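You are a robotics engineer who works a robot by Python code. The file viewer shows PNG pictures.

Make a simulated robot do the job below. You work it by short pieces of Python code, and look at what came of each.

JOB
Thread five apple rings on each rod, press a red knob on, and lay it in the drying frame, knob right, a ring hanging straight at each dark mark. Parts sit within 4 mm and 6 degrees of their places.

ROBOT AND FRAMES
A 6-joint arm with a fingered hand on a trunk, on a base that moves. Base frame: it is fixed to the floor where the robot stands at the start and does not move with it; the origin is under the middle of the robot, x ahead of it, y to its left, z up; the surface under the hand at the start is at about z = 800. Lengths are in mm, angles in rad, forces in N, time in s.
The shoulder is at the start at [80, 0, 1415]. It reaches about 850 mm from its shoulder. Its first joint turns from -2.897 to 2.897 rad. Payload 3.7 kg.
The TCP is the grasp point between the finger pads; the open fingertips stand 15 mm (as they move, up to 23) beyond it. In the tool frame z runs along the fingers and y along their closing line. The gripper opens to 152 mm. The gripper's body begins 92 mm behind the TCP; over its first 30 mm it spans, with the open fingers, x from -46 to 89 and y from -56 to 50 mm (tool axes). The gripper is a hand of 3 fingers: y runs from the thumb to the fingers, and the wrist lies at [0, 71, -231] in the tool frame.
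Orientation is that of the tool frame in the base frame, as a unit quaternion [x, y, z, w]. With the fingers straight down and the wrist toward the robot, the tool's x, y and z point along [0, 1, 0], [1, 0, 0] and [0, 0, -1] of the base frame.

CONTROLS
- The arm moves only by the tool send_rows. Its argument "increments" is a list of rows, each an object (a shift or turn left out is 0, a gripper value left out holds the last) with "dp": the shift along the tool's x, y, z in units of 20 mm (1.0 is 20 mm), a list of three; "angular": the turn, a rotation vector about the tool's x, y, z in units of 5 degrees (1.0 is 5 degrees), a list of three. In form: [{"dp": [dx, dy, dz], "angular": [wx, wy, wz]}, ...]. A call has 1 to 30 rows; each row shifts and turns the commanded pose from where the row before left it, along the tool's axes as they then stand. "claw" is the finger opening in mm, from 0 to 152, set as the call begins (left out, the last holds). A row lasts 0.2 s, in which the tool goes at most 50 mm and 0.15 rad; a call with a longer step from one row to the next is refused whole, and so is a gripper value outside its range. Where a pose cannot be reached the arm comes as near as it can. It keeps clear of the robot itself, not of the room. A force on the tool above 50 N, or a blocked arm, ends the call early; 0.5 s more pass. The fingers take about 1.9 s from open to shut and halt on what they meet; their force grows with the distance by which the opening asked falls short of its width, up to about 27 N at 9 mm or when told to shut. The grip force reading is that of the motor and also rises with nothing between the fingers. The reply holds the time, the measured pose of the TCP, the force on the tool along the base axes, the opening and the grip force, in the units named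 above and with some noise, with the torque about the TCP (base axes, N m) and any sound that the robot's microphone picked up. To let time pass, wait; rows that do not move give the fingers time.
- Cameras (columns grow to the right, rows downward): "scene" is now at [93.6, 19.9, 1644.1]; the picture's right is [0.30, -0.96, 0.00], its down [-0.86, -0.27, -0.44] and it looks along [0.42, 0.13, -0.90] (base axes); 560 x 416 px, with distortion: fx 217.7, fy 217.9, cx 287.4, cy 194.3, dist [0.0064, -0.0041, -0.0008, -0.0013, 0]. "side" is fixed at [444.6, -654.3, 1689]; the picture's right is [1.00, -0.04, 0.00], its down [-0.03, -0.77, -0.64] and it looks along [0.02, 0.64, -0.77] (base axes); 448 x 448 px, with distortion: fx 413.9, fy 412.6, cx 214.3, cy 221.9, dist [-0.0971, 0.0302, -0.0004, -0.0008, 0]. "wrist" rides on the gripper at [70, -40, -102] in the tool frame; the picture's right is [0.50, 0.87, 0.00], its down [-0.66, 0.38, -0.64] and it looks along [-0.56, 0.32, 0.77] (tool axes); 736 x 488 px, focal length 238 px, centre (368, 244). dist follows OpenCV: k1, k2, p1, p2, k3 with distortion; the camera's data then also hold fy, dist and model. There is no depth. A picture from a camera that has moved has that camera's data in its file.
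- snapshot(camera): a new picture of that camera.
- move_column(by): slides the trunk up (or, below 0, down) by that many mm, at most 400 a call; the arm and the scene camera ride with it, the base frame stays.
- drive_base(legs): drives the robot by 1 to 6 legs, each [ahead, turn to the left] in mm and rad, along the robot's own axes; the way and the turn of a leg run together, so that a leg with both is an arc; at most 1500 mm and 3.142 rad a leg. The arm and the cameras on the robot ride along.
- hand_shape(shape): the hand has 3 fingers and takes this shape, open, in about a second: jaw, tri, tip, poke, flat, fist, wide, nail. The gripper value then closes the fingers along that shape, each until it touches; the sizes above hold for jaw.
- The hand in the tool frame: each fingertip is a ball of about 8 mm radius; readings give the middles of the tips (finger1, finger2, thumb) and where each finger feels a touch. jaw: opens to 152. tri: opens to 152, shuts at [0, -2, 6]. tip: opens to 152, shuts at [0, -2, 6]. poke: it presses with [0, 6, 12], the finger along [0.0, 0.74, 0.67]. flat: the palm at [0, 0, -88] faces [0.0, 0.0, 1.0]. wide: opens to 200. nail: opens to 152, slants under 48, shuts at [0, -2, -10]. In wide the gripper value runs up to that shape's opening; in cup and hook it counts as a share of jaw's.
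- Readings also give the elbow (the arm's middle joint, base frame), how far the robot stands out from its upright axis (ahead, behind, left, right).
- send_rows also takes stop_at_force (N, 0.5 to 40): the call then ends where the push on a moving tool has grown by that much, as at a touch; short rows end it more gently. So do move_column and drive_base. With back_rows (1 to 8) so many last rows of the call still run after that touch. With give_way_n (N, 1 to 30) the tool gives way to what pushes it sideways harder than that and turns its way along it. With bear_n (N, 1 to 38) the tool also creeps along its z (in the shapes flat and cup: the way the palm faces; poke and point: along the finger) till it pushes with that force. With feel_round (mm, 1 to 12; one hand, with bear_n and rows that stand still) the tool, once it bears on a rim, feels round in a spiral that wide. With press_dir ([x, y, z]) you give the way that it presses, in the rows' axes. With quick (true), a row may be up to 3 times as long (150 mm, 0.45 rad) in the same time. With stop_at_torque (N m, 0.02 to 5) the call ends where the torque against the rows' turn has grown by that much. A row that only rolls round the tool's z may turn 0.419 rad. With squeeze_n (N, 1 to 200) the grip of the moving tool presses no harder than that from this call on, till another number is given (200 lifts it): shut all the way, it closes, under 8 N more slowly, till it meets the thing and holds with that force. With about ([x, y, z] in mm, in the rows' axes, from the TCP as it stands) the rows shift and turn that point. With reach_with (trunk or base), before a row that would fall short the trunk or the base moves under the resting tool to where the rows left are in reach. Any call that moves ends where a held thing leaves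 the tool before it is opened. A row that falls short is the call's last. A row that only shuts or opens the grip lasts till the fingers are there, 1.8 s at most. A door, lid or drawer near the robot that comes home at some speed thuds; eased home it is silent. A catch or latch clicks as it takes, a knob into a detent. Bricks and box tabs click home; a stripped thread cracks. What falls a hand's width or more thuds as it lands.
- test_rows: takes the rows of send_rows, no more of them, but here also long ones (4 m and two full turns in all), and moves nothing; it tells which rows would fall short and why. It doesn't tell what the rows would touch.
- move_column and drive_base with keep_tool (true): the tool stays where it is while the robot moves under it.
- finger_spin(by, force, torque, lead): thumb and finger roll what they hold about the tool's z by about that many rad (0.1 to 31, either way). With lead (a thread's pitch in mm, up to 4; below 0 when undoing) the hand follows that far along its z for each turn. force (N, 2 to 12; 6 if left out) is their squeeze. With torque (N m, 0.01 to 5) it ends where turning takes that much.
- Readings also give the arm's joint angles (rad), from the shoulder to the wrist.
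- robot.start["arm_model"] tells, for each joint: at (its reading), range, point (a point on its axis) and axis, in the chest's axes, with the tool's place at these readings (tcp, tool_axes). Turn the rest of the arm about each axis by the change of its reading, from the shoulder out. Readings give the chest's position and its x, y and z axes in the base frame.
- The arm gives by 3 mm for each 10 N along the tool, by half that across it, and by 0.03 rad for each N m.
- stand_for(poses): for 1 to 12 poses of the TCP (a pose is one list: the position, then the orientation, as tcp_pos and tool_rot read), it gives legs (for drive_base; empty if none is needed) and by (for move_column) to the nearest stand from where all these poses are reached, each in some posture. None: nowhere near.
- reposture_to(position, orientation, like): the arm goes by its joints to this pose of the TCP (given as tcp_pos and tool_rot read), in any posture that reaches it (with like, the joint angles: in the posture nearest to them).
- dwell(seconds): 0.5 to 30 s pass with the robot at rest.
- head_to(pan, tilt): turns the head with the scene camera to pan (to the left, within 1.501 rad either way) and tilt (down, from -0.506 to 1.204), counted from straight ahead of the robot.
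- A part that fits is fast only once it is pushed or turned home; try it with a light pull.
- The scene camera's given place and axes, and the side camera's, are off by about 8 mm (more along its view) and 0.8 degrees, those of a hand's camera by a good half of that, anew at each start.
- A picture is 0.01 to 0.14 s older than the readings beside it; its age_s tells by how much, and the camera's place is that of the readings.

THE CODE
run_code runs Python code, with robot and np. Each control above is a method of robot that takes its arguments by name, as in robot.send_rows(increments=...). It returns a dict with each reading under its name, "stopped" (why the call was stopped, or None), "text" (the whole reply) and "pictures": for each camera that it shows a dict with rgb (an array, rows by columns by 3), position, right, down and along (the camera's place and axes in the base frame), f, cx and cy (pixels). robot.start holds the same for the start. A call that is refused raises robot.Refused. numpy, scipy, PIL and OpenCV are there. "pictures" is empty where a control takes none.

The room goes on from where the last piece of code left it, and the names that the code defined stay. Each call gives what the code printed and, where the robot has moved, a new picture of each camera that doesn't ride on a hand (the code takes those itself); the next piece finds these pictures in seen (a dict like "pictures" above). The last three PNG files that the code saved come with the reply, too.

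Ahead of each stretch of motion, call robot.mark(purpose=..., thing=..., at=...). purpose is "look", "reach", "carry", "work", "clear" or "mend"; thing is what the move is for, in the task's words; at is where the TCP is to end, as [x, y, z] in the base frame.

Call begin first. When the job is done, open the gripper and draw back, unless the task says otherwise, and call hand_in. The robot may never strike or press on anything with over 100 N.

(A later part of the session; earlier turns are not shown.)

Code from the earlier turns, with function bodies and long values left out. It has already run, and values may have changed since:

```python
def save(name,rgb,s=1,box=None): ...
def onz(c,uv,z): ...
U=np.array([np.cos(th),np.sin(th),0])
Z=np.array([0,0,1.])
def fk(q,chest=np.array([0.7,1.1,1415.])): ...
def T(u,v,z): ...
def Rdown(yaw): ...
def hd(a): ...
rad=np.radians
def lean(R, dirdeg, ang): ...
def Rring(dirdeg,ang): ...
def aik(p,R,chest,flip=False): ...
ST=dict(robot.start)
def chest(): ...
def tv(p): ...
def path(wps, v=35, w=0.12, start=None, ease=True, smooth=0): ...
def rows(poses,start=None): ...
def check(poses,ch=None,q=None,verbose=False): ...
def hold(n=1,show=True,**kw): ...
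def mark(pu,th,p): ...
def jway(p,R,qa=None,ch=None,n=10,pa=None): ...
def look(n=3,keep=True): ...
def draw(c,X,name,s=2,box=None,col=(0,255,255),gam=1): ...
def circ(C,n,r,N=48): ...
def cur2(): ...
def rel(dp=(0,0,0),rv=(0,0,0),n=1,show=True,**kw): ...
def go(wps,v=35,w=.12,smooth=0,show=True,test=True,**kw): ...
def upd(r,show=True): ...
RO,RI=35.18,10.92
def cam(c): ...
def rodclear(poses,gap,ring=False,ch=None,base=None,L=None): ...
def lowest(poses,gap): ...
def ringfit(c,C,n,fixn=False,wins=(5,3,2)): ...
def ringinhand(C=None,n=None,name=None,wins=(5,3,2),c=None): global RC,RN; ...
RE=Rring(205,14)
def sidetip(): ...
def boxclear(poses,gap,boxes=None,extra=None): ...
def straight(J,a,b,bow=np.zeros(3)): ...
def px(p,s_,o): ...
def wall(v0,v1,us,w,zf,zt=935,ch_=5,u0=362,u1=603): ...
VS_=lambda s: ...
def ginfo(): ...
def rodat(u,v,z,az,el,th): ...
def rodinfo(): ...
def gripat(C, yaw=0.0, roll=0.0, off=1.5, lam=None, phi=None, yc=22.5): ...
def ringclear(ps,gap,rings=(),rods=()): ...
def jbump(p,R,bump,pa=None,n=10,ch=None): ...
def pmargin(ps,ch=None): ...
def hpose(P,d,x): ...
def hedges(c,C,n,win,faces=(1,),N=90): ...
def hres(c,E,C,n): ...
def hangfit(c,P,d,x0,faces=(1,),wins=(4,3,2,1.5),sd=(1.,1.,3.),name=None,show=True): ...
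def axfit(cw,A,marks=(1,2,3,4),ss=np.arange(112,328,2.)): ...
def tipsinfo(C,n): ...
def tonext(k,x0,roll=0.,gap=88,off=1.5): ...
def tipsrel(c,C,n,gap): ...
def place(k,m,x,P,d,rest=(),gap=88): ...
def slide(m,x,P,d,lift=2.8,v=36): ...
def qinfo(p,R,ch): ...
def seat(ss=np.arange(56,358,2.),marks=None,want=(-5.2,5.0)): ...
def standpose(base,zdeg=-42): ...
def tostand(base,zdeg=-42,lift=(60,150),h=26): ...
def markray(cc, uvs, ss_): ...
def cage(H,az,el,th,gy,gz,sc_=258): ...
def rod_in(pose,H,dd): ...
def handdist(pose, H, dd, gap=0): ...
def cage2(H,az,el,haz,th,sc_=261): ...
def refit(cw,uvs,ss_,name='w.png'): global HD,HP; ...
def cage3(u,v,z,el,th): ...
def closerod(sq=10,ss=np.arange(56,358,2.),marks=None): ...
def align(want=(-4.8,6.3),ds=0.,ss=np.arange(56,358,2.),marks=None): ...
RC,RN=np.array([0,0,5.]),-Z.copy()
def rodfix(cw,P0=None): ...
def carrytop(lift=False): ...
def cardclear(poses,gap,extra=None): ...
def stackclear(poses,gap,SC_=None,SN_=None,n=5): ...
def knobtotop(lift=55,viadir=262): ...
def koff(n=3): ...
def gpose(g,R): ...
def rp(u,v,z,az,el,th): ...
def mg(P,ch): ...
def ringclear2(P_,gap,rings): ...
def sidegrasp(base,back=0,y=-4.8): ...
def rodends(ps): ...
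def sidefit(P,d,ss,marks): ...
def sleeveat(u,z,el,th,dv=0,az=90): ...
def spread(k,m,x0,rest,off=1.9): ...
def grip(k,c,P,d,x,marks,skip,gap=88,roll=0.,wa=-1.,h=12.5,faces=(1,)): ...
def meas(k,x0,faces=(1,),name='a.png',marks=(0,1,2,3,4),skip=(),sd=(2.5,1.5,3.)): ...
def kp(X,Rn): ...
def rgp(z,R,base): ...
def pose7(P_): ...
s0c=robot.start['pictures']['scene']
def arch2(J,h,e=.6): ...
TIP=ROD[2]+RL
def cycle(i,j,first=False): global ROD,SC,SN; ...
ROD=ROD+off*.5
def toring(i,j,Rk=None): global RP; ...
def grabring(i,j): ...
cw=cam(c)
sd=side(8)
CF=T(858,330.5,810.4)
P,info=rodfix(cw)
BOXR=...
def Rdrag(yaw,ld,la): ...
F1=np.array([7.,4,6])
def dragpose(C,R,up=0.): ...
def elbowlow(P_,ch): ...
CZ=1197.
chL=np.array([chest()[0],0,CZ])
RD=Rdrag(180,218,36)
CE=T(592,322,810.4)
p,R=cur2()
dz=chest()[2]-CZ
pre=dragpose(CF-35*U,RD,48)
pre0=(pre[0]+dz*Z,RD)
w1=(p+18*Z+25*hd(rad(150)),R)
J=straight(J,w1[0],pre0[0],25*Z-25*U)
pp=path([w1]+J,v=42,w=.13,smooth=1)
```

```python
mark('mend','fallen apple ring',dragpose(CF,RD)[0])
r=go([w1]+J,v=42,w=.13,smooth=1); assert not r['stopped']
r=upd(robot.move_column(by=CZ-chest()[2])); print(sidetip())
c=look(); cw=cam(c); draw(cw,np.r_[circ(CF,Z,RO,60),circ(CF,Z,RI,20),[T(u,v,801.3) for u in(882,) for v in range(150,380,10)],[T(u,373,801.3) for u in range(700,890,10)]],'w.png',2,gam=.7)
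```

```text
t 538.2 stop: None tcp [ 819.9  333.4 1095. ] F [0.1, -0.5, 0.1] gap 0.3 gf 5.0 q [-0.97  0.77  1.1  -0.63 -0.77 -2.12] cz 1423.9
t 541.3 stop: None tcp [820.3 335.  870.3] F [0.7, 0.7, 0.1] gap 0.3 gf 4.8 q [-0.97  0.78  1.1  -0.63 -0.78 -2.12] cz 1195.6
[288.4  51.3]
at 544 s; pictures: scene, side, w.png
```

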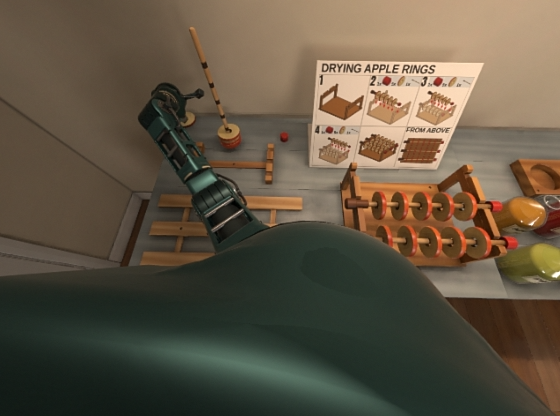

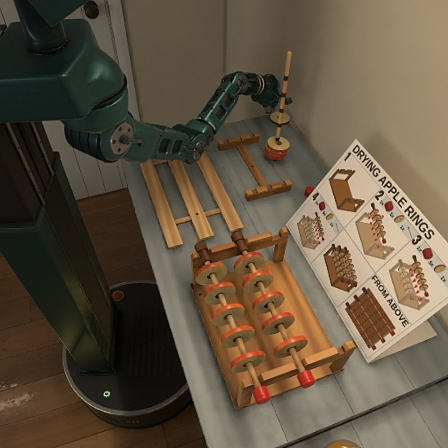

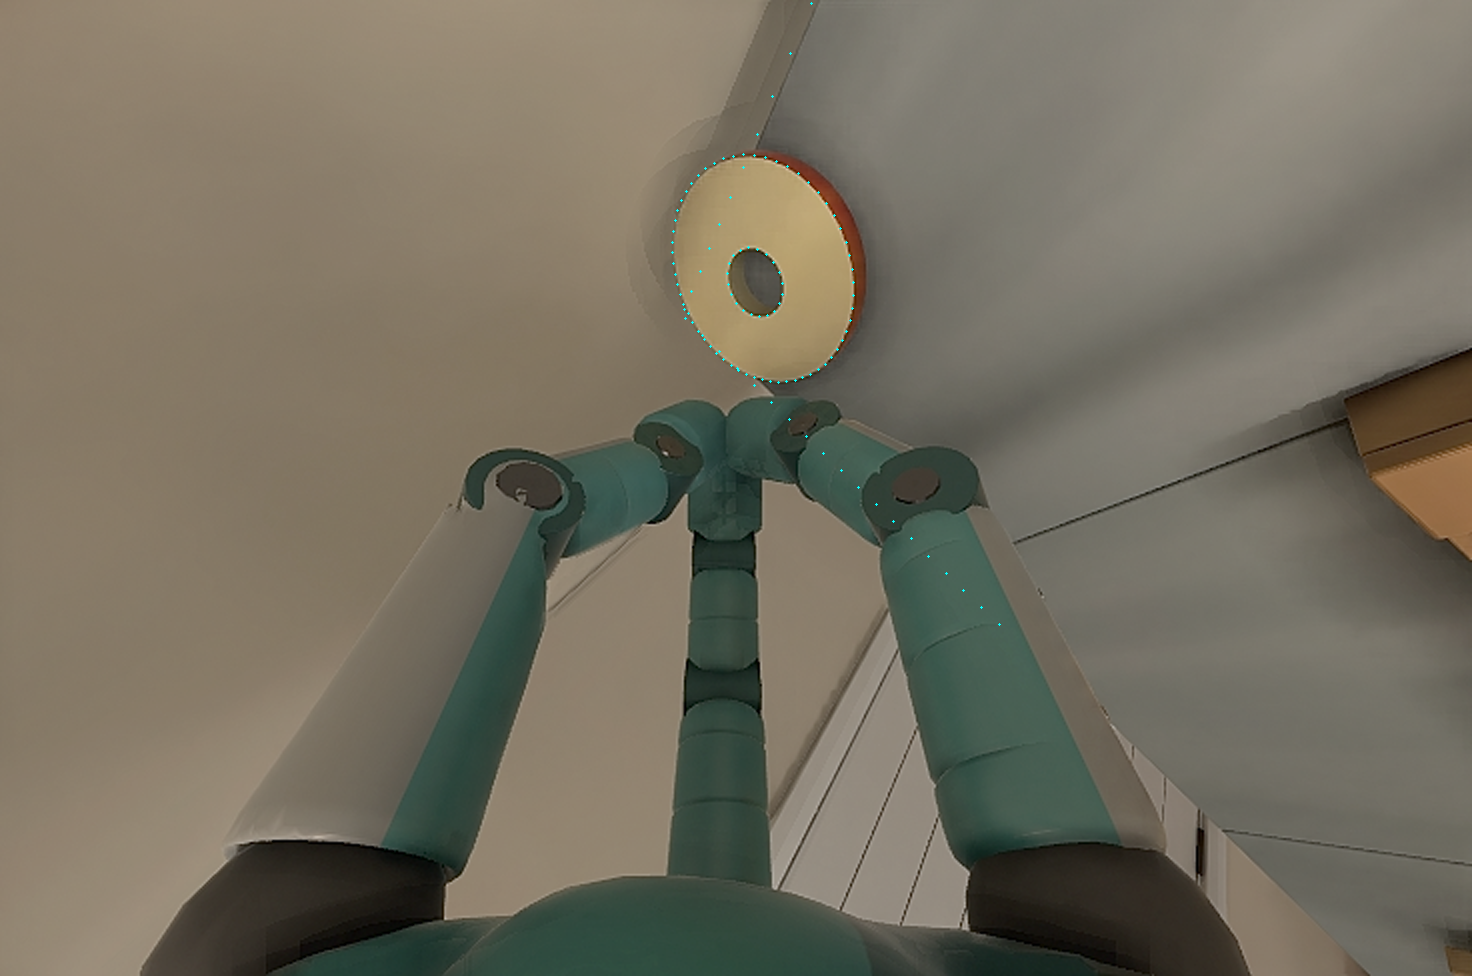

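```python
print(ST['fingertips']); F1=np.mean([ST['fingertips'][0],[7,4,6]],0)
st=cur2(); ps=path([dragpose(CF-1*U,RD,14)],v=22,start=st); r=upd(robot.send_rows(increments=rows(ps,st)))
c=look(); cw=cam(c); draw(cw,np.r_[circ(CF,Z,RO,60),circ(CF,Z,RI,20)],'w.png',4,(270,90,470,290),gam=.7); p,R=cur2(); print('tip',tv(p+R@F1))
```

```text
[[6.7, 3.8, 5.0], [-7.0, 4.3, 6.9], [0.6, -6.2, 7.2]]
t 547.3 stop: None tcp [859.3 335.2 837.5] F [-0.3, -0.2, 0.7] gap 0.3 gf 4.7 q [-0.93  0.92  0.68 -0.83 -0.54 -1.86] cz 1197.6
tip [858.6 330.8 828.5]
at 549 s; pictures: scene, side, w.png
```

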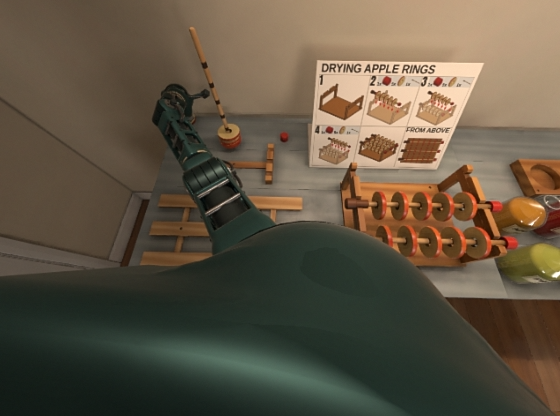

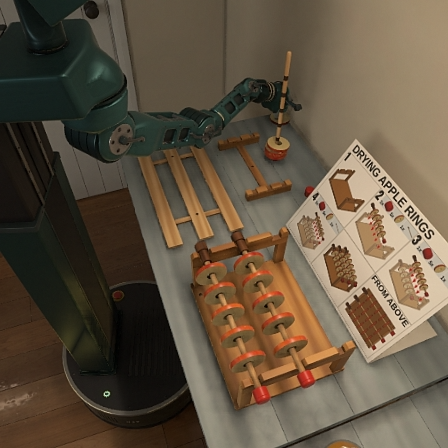

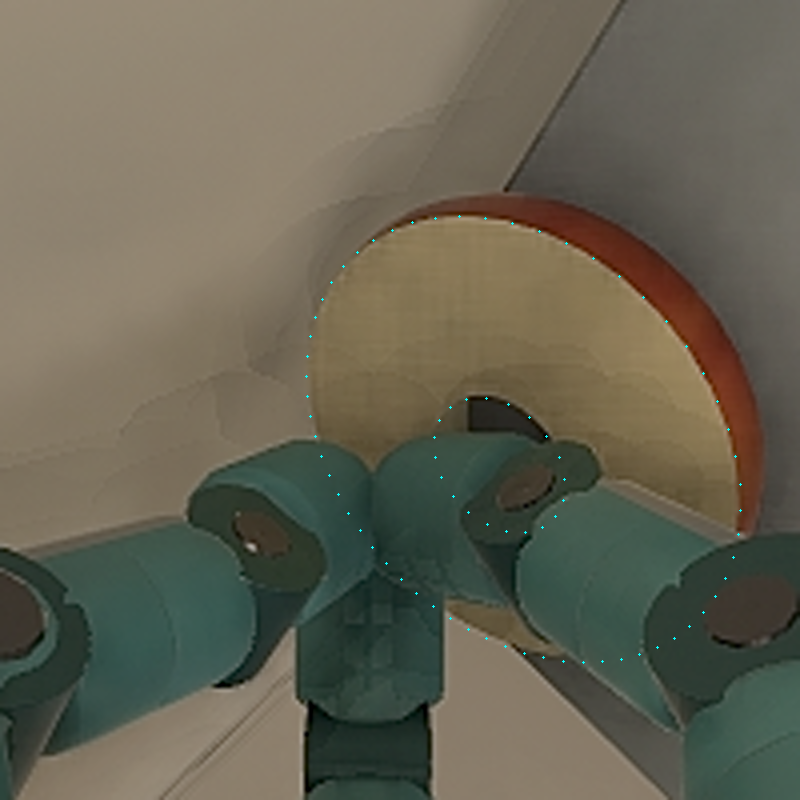

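```python
p,R=cur2(); e=-1.3*U
inc=[{'dp':(R.T@(e/2-4*Z)/20).tolist()}]*2+[{'dp':(R.T@(-1.5*Z)/20).tolist()}]*6
r=upd(robot.send_rows(increments=inc,stop_at_force=1.8)); p,R=cur2(); print('tip',tv(p+R@F1),ST['fingertips'])
c=look(); cw=cam(c); draw(cw,np.r_[circ(CF,Z,RO,60),circ(CF,Z,RI,20)],'w.png',4,(270,110,470,310),gam=.7)
```

```text
t 553.4 stop: stopped in row 7: the force on the tool changed by as much as was asked; the commanded pose now lies on the row's line, as far along as the tool got tcp [855.6 334.6 826.9] F [0.1, 0.1, 0.9] gap 0.3 gf 5.0 q [-0.93  0.91  0.65 -0.88 -0.51 -1.8 ] cz 1197.6
   > stopped in row 7: the force on the tool changed by as much as was asked; the commanded pose now lies on the row's line, as far along as the tool got
tip [854.8 330.1 816.8] [[6.7, 3.8, 5.0], [-7.0, 4.3, 6.9], [0.8, -7.4, 7.1]]
at 555 s; pictures: scene, side, w.png
```

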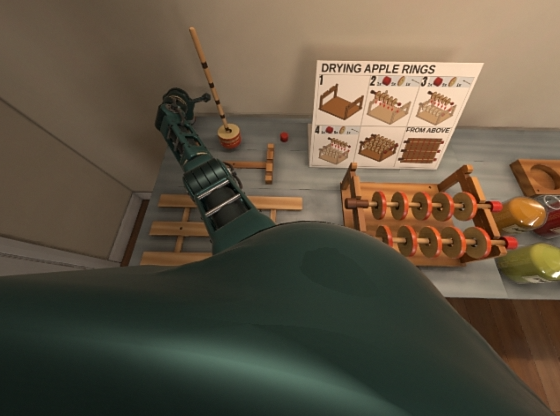

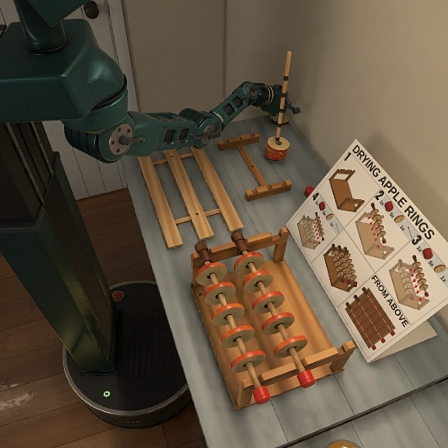

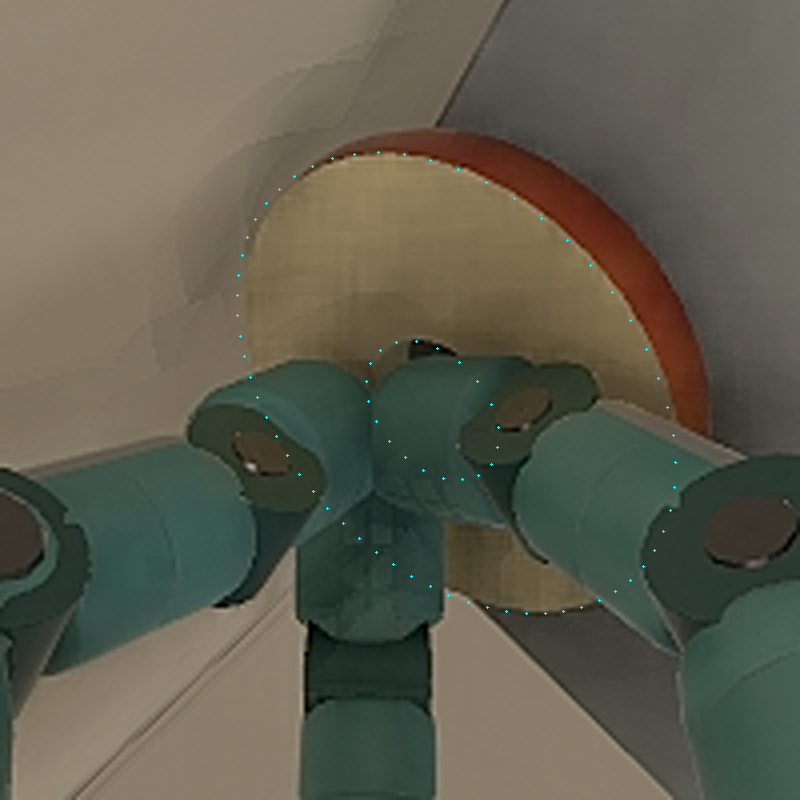

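```python
st=cur2(); p,R=st; t0=p+R@F1; RE_=Rdrag(180,218,25); te=T(590,321,t0[2]); mark('mend','fallen apple ring',te-RE_@F1)
ps=path([(t0-14*U-R@F1,R)],v=7,start=st,ease=False); ps+=path([(te-RE_@F1,RE_)],v=20,start=ps[-1]); rw=rows(ps,st); print(len(rw),pmargin(ps),robot.test_rows(increments=rw)['text'][:200])
r=upd(robot.send_rows(increments=rw,bear_n=2,press_dir=(R.T@(-Z)).tolist())); p,R=cur2(); print('tip',tv(p+R@F1),ST['fingertips'])
c=look(); cw=cam(c); save('w.png',c['rgb'],1.5)
```

```text
17 (0.66, 0.13) every row is in reach
fingertips at the last pose, as now bent (base frame): [[475.0, 477.0, 817.0], [471.0, 490.0, 820.0], [483.0, 486.0, 822.0]]
t 561.4 stop: None tcp [592.7 328.6 826.2] F [1.2, -0.3, 0.5] gap 0.3 gf 5.2 q [-1.32  0.39  1.76 -0.73 -1.34 -2.15] cz 1197.6
tip [590.7 322.7 818.4] [[6.7, 3.8, 5.0], [-5.4, 3.9, 7.1], [0.8, -7.4, 7.1]]
at 563 s; pictures: scene, side, w.png
```

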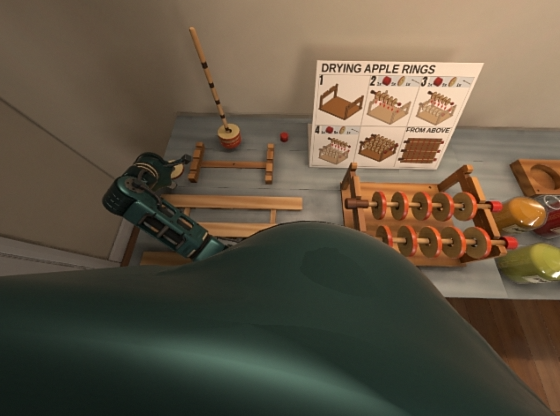

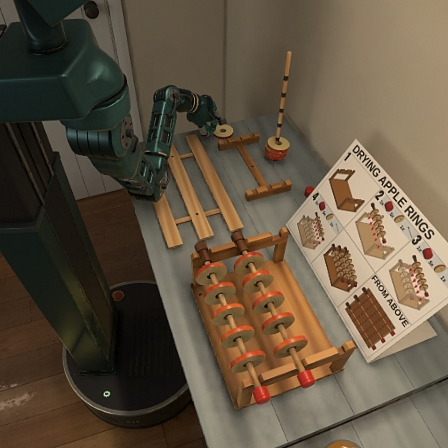

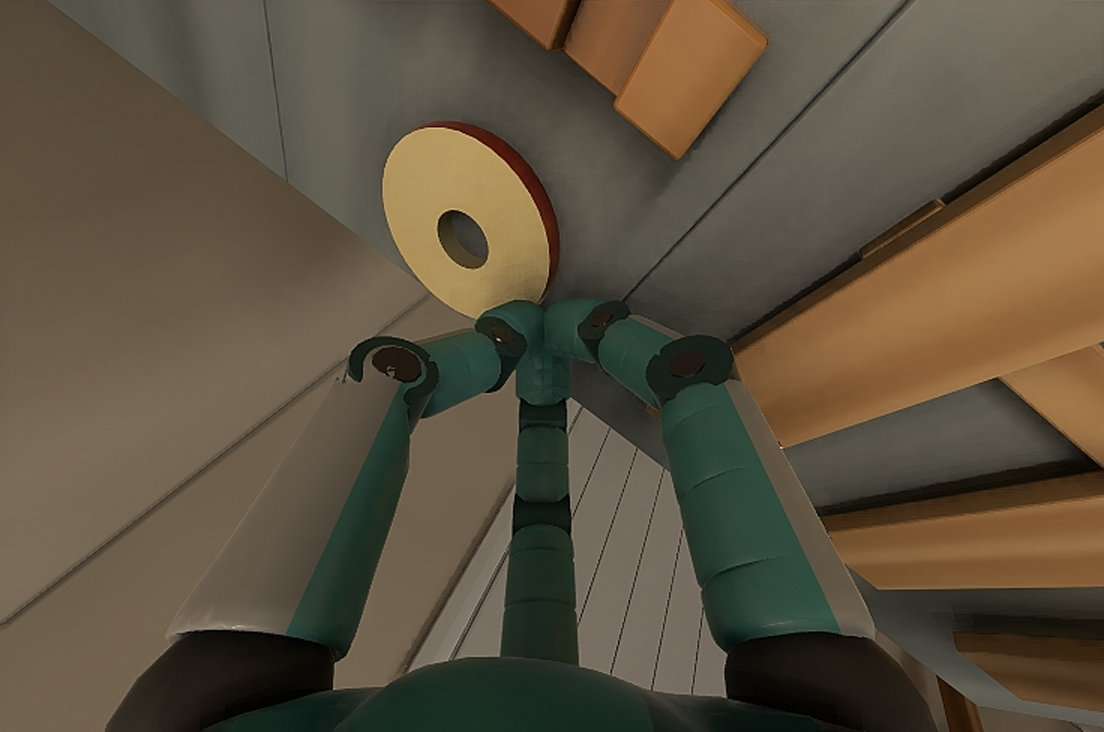

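```python
C0_=onz(cw,[463/1.5,239/1.5],810.4)[0]; C,n,info=ringfit(cw,C0_,Z,wins=(6,4,2)); print(tv(C0_),tv(C),n.round(3),info); CE=C.copy(); CE[2]=810.4
draw(cw,np.r_[circ(C,n,RO,60),circ(C,n,RI,20),[T(u,373,801.3) for u in range(500,890,10)],[T(546,v,813.3) for v in range(200,340,10)],[T(u,335,813.3) for u in range(510,547,6)]],'w.png',2,gam=.7)
for cz in(1340,1360,1380,1400):
    ch=np.array([chest()[0],0,cz]); print(cz,[(dr,mg((CE+6*Z,Rdown(rad(dr-60))),ch),mg((T(524,310,828),Rring(dr,5)),ch)) for dr in(240,255,270,285)],'top',mg(rgp(TIP+18,RE,ROD),ch))
```

```text
[640.2 322.7 810.4] [641.  324.9 809. ] [-0.001 -0.002  1.   ] (97, 60, 0.08)
1340 [(240, 0.66, 0.64), (255, 0.62, 0.69), (270, 0.25, 0.38), (285, -0.14, 0.04)] top 0.04
1360 [(240, 0.47, 0.7), (255, 0.66, 0.72), (270, 0.29, 0.4), (285, -0.14, 0.04)] top 0.07
1380 [(240, -9, 0.77), (255, 0.46, 0.76), (270, 0.34, 0.43), (285, -0.14, 0.05)] top 0.1
1400 [(240, -9, 0.83), (255, -9, 0.81), (270, 0.26, 0.45), (285, -0.14, 0.05)] top 0.13
at 563 s; pictures: w.png
```

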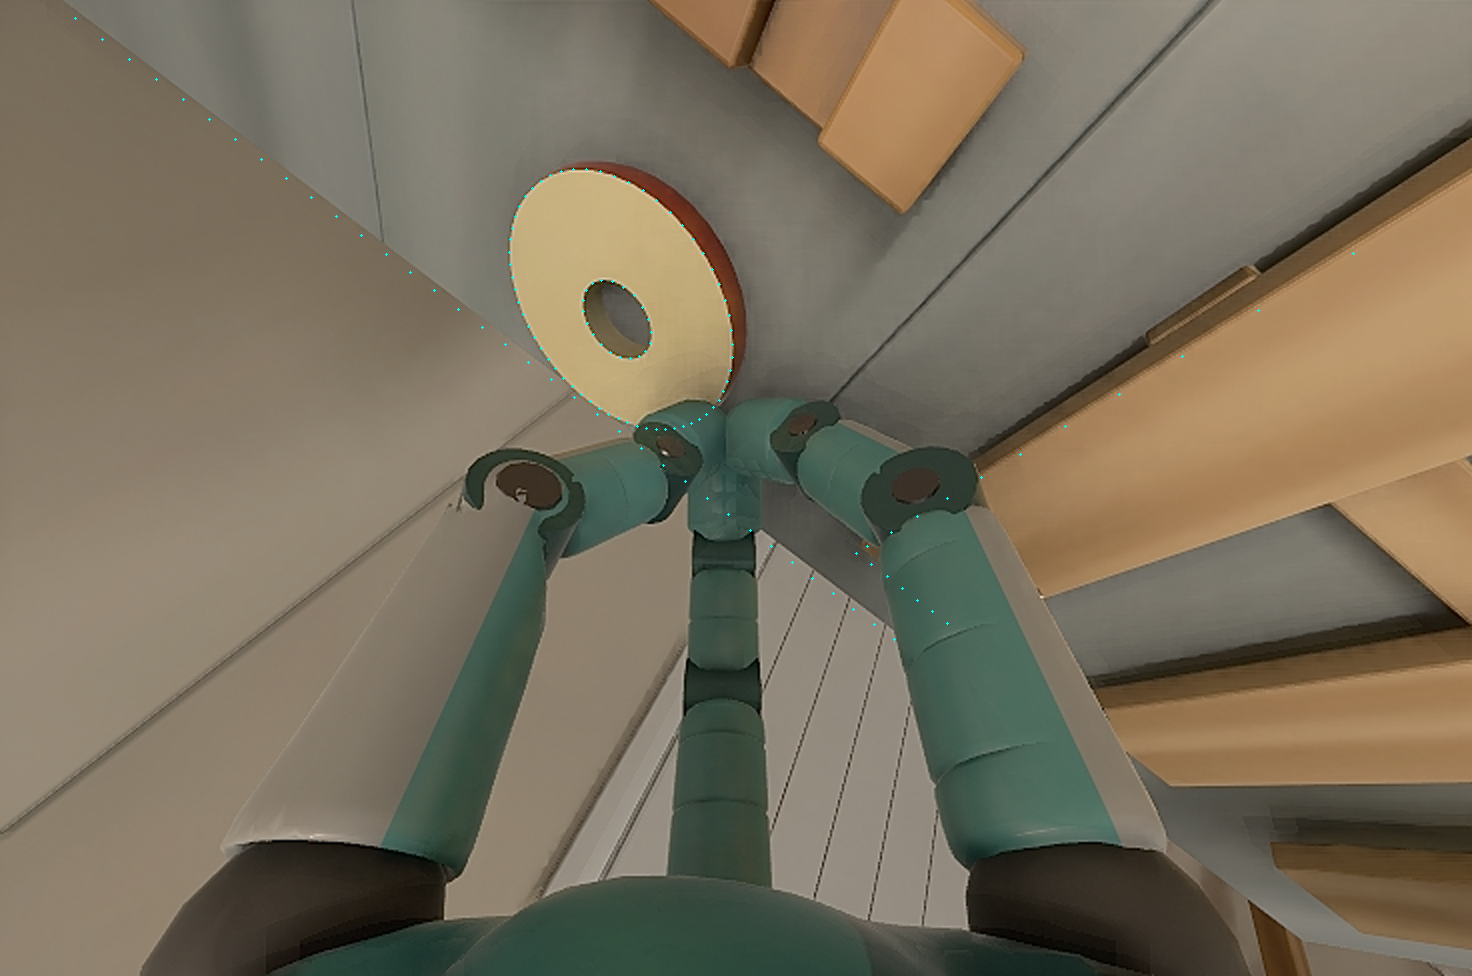

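```python
RT0=Rdown(rad(245-60)); pkT=CE+5.2*Z; mark('mend','fallen apple ring',pkT)
p,R=cur2(); r=go([(p+34*Z+10*U,R)],v=20)
r=upd(robot.move_column(by=1362-chest()[2],keep_tool=True)); assert not r['stopped']
pp=path([(pkT+30*Z,RT0)],v=30,w=.13); check(pp); print(lowest(pp,82),boxclear(pp,82,BOXR))
```

```text
t 565.5 stop: None tcp [604.1 327.7 860.4] F [0.4, 0.1, -0.6] gap 0.3 gf 5.4 q [-1.3   0.45  1.81 -0.7  -1.41 -2.23] cz 1197.6
t 568.7 stop: None tcp [602.  328.1 858.2] F [-0.8, 0.0, -0.1] gap 0.3 gf 4.9 q [-1.3   0.32  1.36 -0.86 -1.   -1.8 ] cz 1362.1
rows 5 margin 0.76 jump 0.19 end [-1.16  0.71  0.8  -0.55 -1.05 -2.19]
[824, 825, 827, 828, 829] [21, 16, 15, 14, 13]
at 569 s; pictures: scene, side
```

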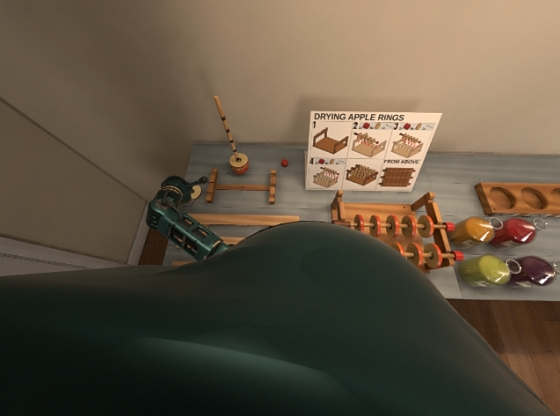

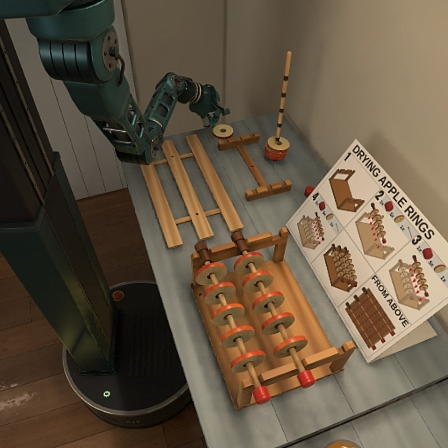

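```python
r=go([(pkT+30*Z,RT0)],v=30,w=.11,claw=80,squeeze_n=200)
c=look(); cw=cam(c); C,n,info=ringfit(cw,CE,Z,wins=(6,4,2)); print(tv(C),n.round(3),info,ST['finger_gap']); draw(cw,np.r_[circ(C,n,RO,60),circ(C,n,RI,20)],'w.png',1.5)
```

```text
t 573.3 stop: None tcp [640.8 324.4 846. ] F [-0.4, 0.7, -0.6] gap 79.8 gf 0.1 q [-1.17  0.72  0.79 -0.55 -1.05 -2.18] cz 1362.0
[640.2 323.6 808.7] [0.007 0.006 1.   ] (86, 60, 0.08) 79.8
at 573 s; pictures: scene, side, w.png
```

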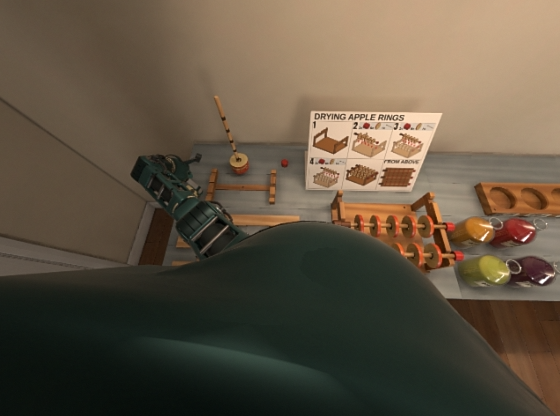

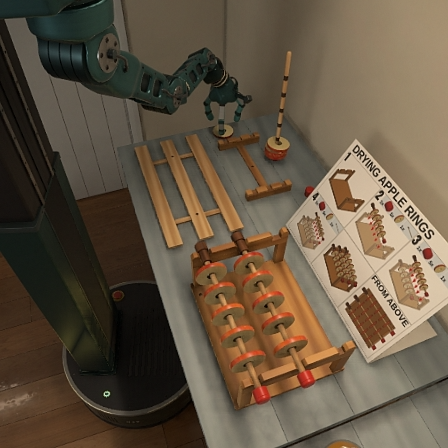

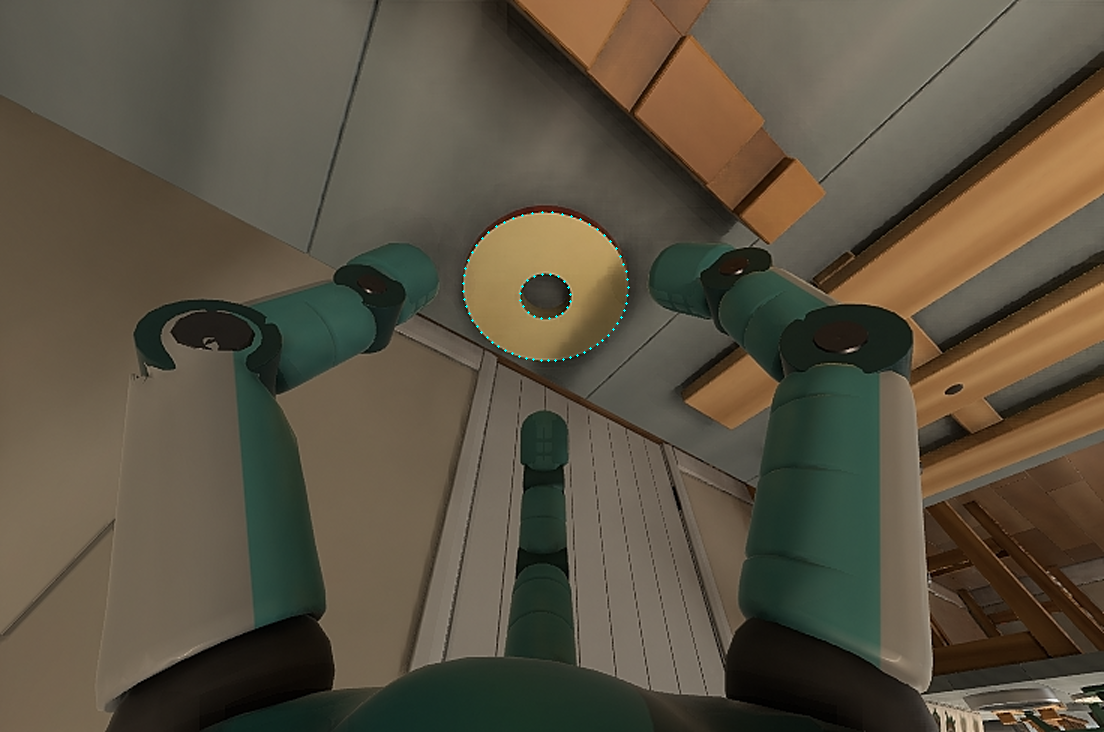

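```python
print('strip end',tv(onz(cw,[[683/1.5,396/1.5],[730/1.5,428/1.5]],812.3)))
st=cur2(); ps=path([(C+9*Z,RT0)],v=5,start=st,ease=False); ps+=path([(C+3*Z,RT0)],v=1.2,start=ps[-1],ease=False)
r=upd(robot.send_rows(increments=rows(ps,st),stop_at_force=4)); p,R=cur2(); ringinhand(R.T@(C-p),R.T@Z); print(ST['fingertips'])
```

```text
strip end [[548.1 328.7 812.3]
 [505.7 330.9 812.3]]
t 575.8 stop: stopped in row 10: the force on the tool changed by as much as was asked; the commanded pose now lies on the row's line, as far along as the tool got tcp [641.6 324.2 816.9] F [-0.4, 0.5, 0.9] gap 79.8 gf 0.0 q [-1.17  0.77  0.56 -0.62 -0.9  -2.06] cz 1362.0
   > touch: [-, [-41.3, 27.2, 15.9], -]
   > stopped in row 10: the force on the tool changed by as much as was asked; the commanded pose now lies on the row's line, as far along as the tool got
ring in hand: top centre [0.3 0.5 7.1] n [ 0.    -0.006 -1.   ] tilt 0.3 az 274.0 (81, 60, 0.08)
[[42.6, 24.3, 5.9], [-41.9, 23.6, 6.5], [0.1, -48.0, 6.2]]
at 576 s; pictures: scene, side
```

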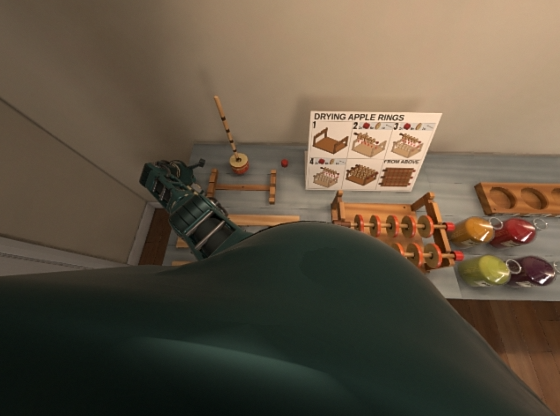

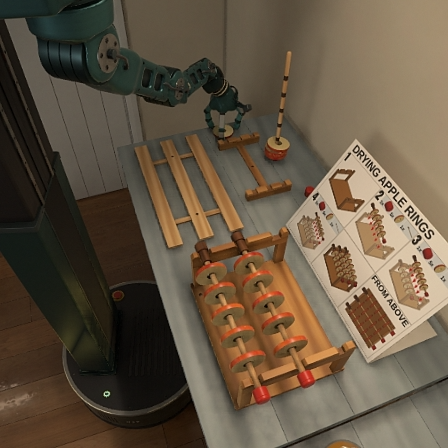

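```python
hold(1,claw=0,squeeze_n=4); ringinhand(); print(ST['fingertips'])
r=upd(robot.send_rows(increments=[{}]*4,bear_n=10)); ringinhand(name='w.png'); print(ST['fingertips'])
```

```text
t 576.8 stop: None tcp [641.6 323.5 814.8] F [-0.1, -0.4, 1.1] gap 65.3 gf 3.5 q [-1.17  0.76  0.58 -0.62 -0.9  -2.07] cz 1362.0
   > mean force: [-0.21, 0.15, 0.72]
   > touch: [[30.6, 17.9, 6.5], [-31.8, 19.8, 9.5], [1.4, -33.7, 6.7]]
ring in hand: top centre [-0.1  1.   7.5] n [-0.    -0.004 -1.   ] tilt 0.2 az 263.0 (64, 60, 0.07)
[[37.2, 21.6, 6.1], [-36.5, 20.4, 7.3], [0.1, -39.3, 6.3]]
t 577.8 stop: None tcp [641.7 323.9 814.3] F [-2.5, -1.3, 9.2] gap 65.7 gf 3.9 q [-1.16  0.78  0.53 -0.63 -0.88 -2.05] cz 1362.3
   > mean force: [-1.12, -1.41, 7.66]
   > touch: [[33.3, 20.3, 12.3], [-34.4, 20.7, 11.8], [1.4, -33.8, 7.1]]
ring in hand: top centre [0.  0.9 6.9] n [-0.005 -0.005 -1.   ] tilt 0.4 az 225.0 (64, 60, 0.1)
[[37.2, 21.6, 6.1], [-36.6, 21.0, 6.6], [0.1, -39.3, 6.3]]
at 578 s; pictures: scene, side, w.png
```

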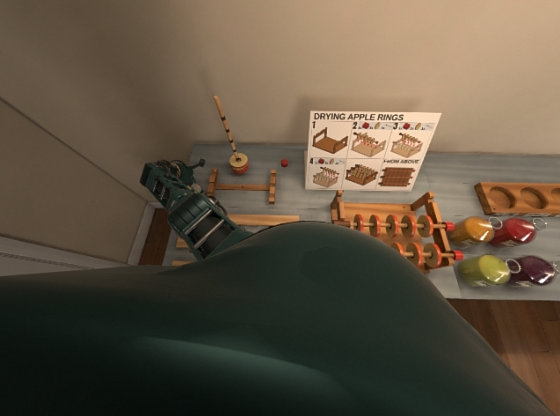

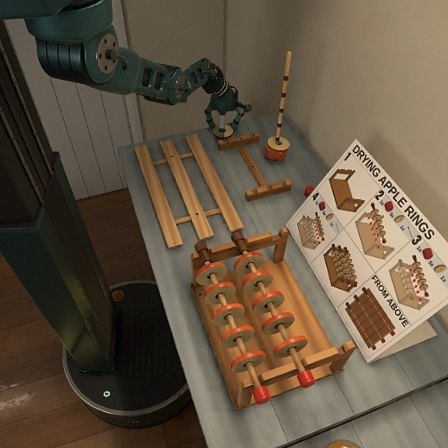

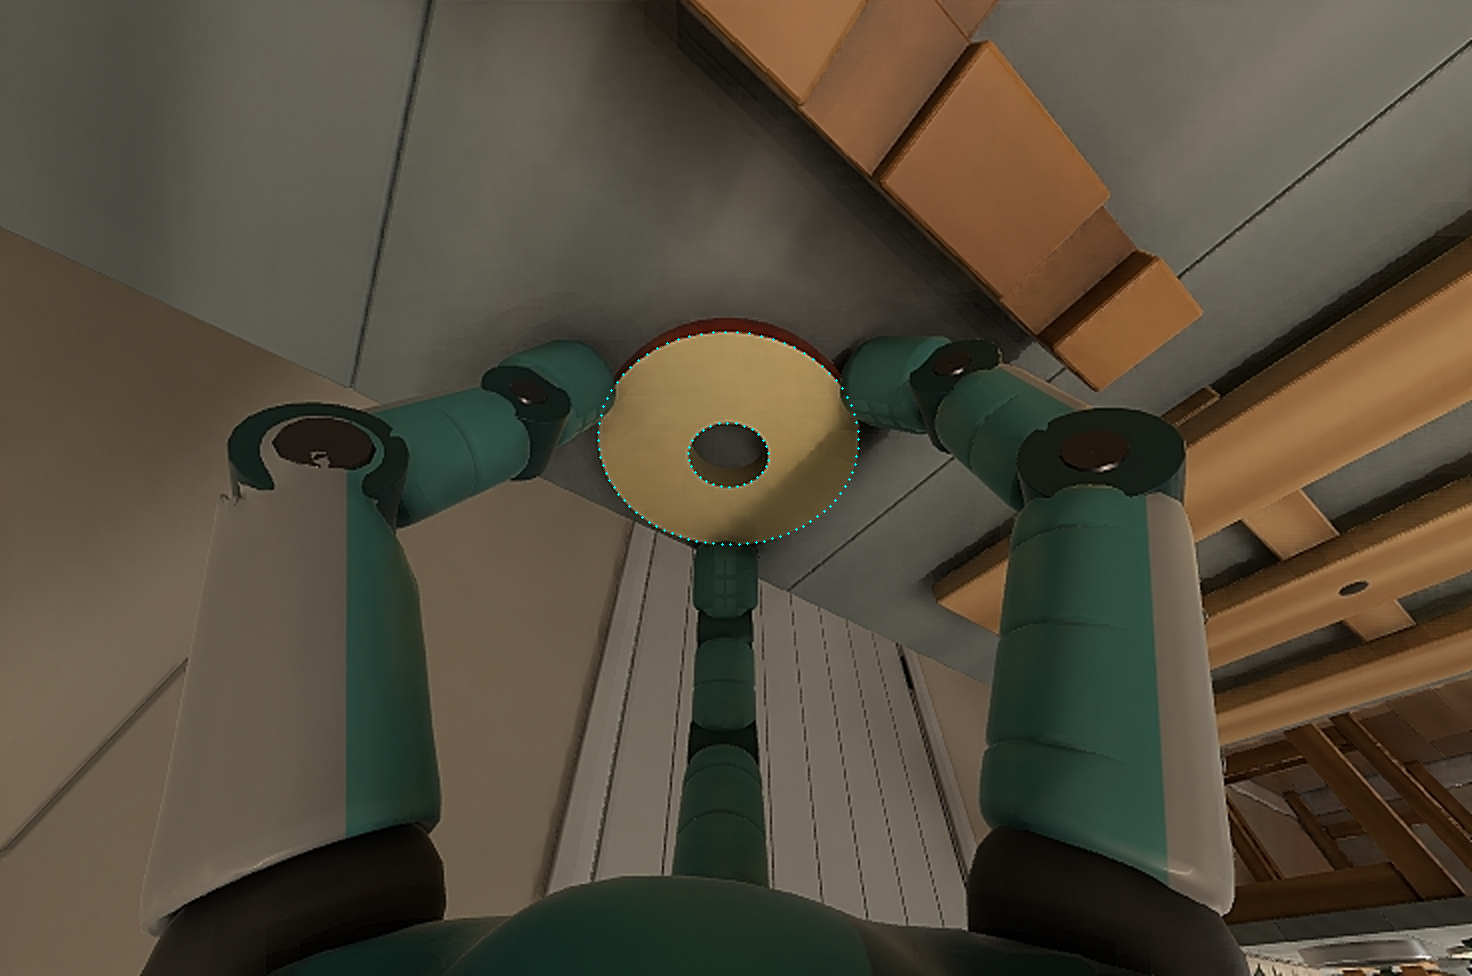

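```python
p,R=cur2(); pc=p-2.5*Z; st=(pc,R); RS=Rdown(rad(225-60)); Rm=Rdown(rad(236-60))
W=[(p+21*Z,R),(T(588,323,p[2]+22),Rm),(T(527,308,p[2]+21),RS),(T(527,308,p[2]+15.5),RS)]
ps=path(W[:1],v=9,start=st,ease=False)+path(W[1:3],v=30,start=W[0],smooth=.4)+path(W[3:],v=4,start=W[2],ease=False); print(len(ps),boxclear(ps,66,BOXR),pmargin(ps))
mark('mend','fallen apple ring',W[-1][0])
r=upd(robot.send_rows(increments=rows(ps,st),claw=0,squeeze_n=4.5)); ringinhand(name='w.png'); p,R=cur2(); print('ring top',tv(p+R@RC),ST['fingertips'])
```

```text
10 [9, 11, 15, 16, 22, 6, 6, 6, 3, 0] (0.52, 0.13)
t 580.2 stop: None tcp [526.9 308.  830.2] F [0.2, -0.1, 3.6] gap 65.4 gf 4.9 q [-1.37  0.48  1.16 -0.68 -1.48 -1.79] cz 1362.4
   > touch: [[30.4, 18.1, 5.9], [-31.0, 17.4, 5.9], [0.5, -33.8, 5.4]]
ring in hand: top centre [0.1 0.9 6.4] n [-0.004 -0.001 -1.   ] tilt 0.2 az 194.0 (88, 55, 0.08)
ring top [525.5 308.4 823.7] [[36.4, 21.5, 6.6], [-36.6, 21.0, 6.6], [0.1, -39.3, 6.3]]
at 580 s; pictures: scene, side, w.png
```

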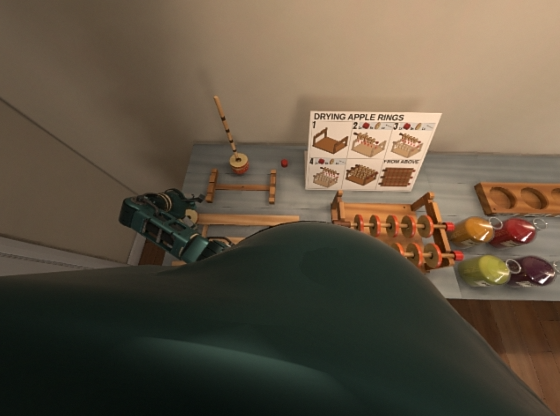

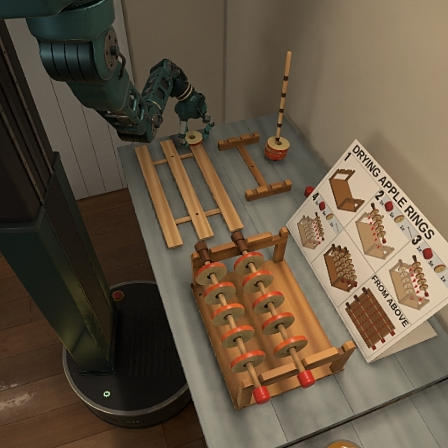

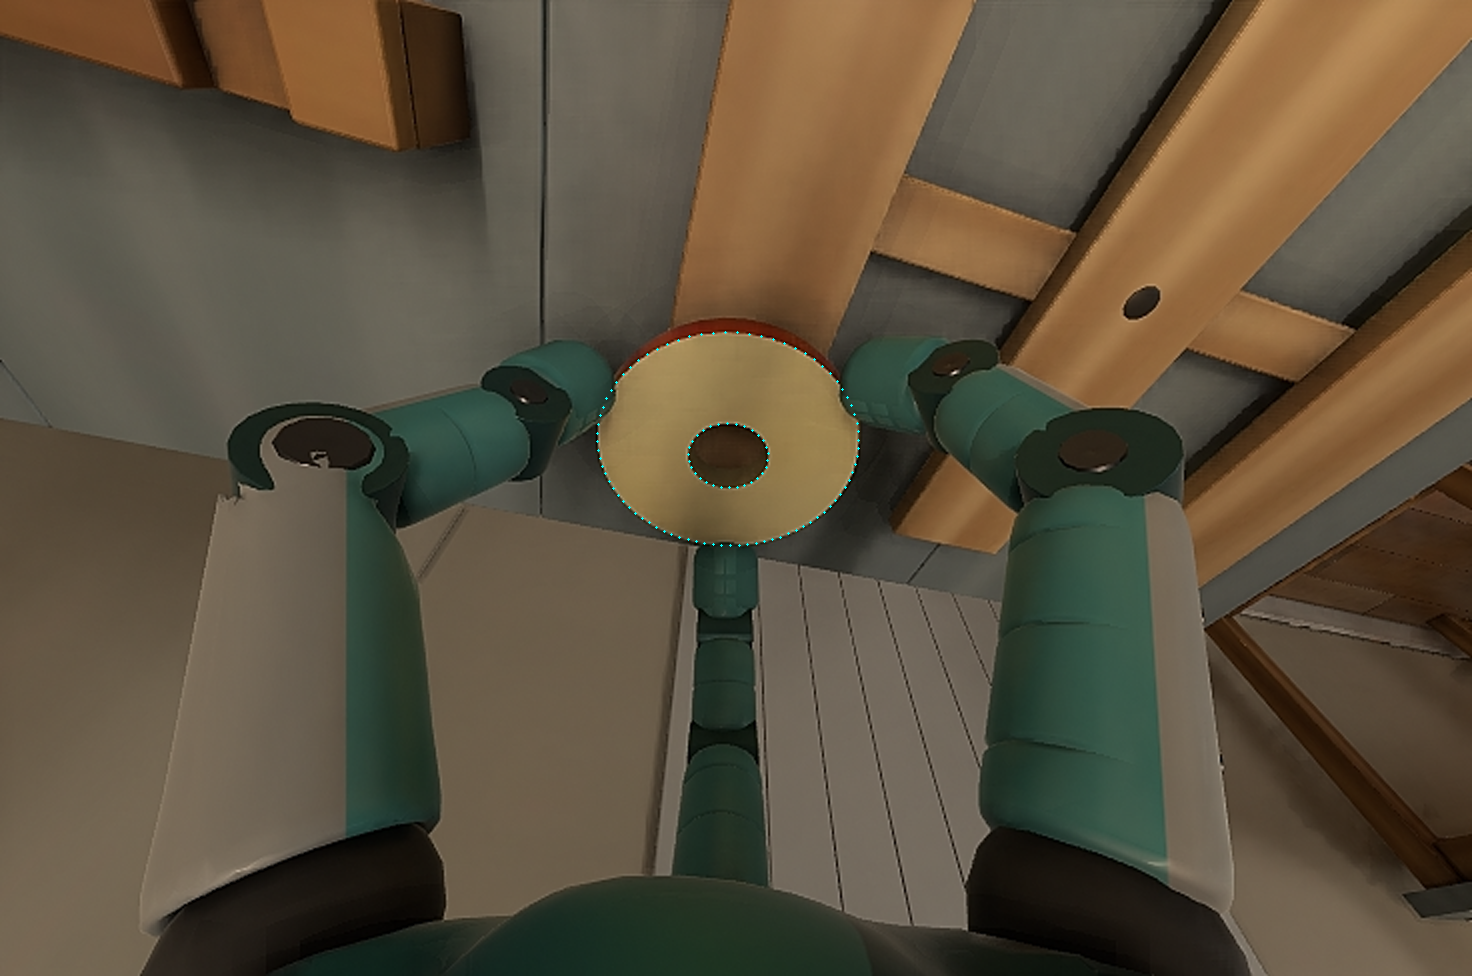

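```python
hold(1,claw=77,squeeze_n=200); c=ringinhand(); p,R=cur2(); C=p+R@RC; RP=Rring(225,5)
go([(C-RP@np.array([0,0,3.5]),RP)],v=5,w=.06); p,R=cur2(); ringinhand(R.T@(C-p),R.T@Z)
e=RC-np.array([0,0,3.5])
if abs(e[2])>1.1 or np.linalg.norm(e[:2])>3: rel(e); ringinhand(RC-e)
hold(1,claw=0,squeeze_n=5); ringinhand(name='w.png'); print(ST['fingertips'])
```

```text
t 581.4 stop: None tcp [526.  308.4 827.7] F [0.2, 0.2, 0.1] gap 76.0 gf 0.0 q [-1.37  0.48  1.15 -0.68 -1.47 -1.79] cz 1362.3
   > mean force: [0.02, -0.29, 1.55]
ring in hand: top centre [-0.   0.8  4.4] n [-0.003  0.001 -1.   ] tilt 0.1 az 164.0 (104, 55, 0.09)
t 582.5 stop: None tcp [526.7 307.5 826.8] F [-0.4, 0.0, 0.3] gap 76.5 gf 0.1 q [-1.38  0.41  1.25 -0.71 -1.44 -1.75] cz 1362.3
ring in hand: top centre [-0.3  1.6  4.7] n [-0.073 -0.042 -0.996] tilt 4.8 az 210.0 (105, 52, 0.08)
t 583.0 stop: None tcp [525.  309.3 824.9] F [0.0, 0.1, -0.3] gap 76.5 gf 0.1 q [-1.39  0.41  1.25 -0.71 -1.44 -1.74] cz 1362.3
ring in hand: top centre [-0.  -0.1  3.5] n [-0.079 -0.045 -0.996] tilt 5.2 az 210.0 (103, 54, 0.08)
t 584.2 stop: None tcp [525.  309.2 824.8] F [0.1, 0.6, 0.1] gap 65.7 gf 4.6 q [-1.39  0.41  1.25 -0.71 -1.44 -1.74] cz 1362.3
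   > mean force: [-0.11, -0.14, 0.06]
   > touch: [[30.8, 18.0, 6.8], [-29.7, 16.9, 6.1], [0.2, -34.6, 5.6]]
ring in hand: top centre [0.1 0.3 3.2] n [-0.077 -0.037 -0.996] tilt 4.9 az 205.0 (92, 52, 0.08)
[[37.0, 20.4, 6.1], [-34.5, 20.3, 5.7], [-0.3, -39.6, 5.8]]
at 584 s; pictures: scene, side, w.png
```

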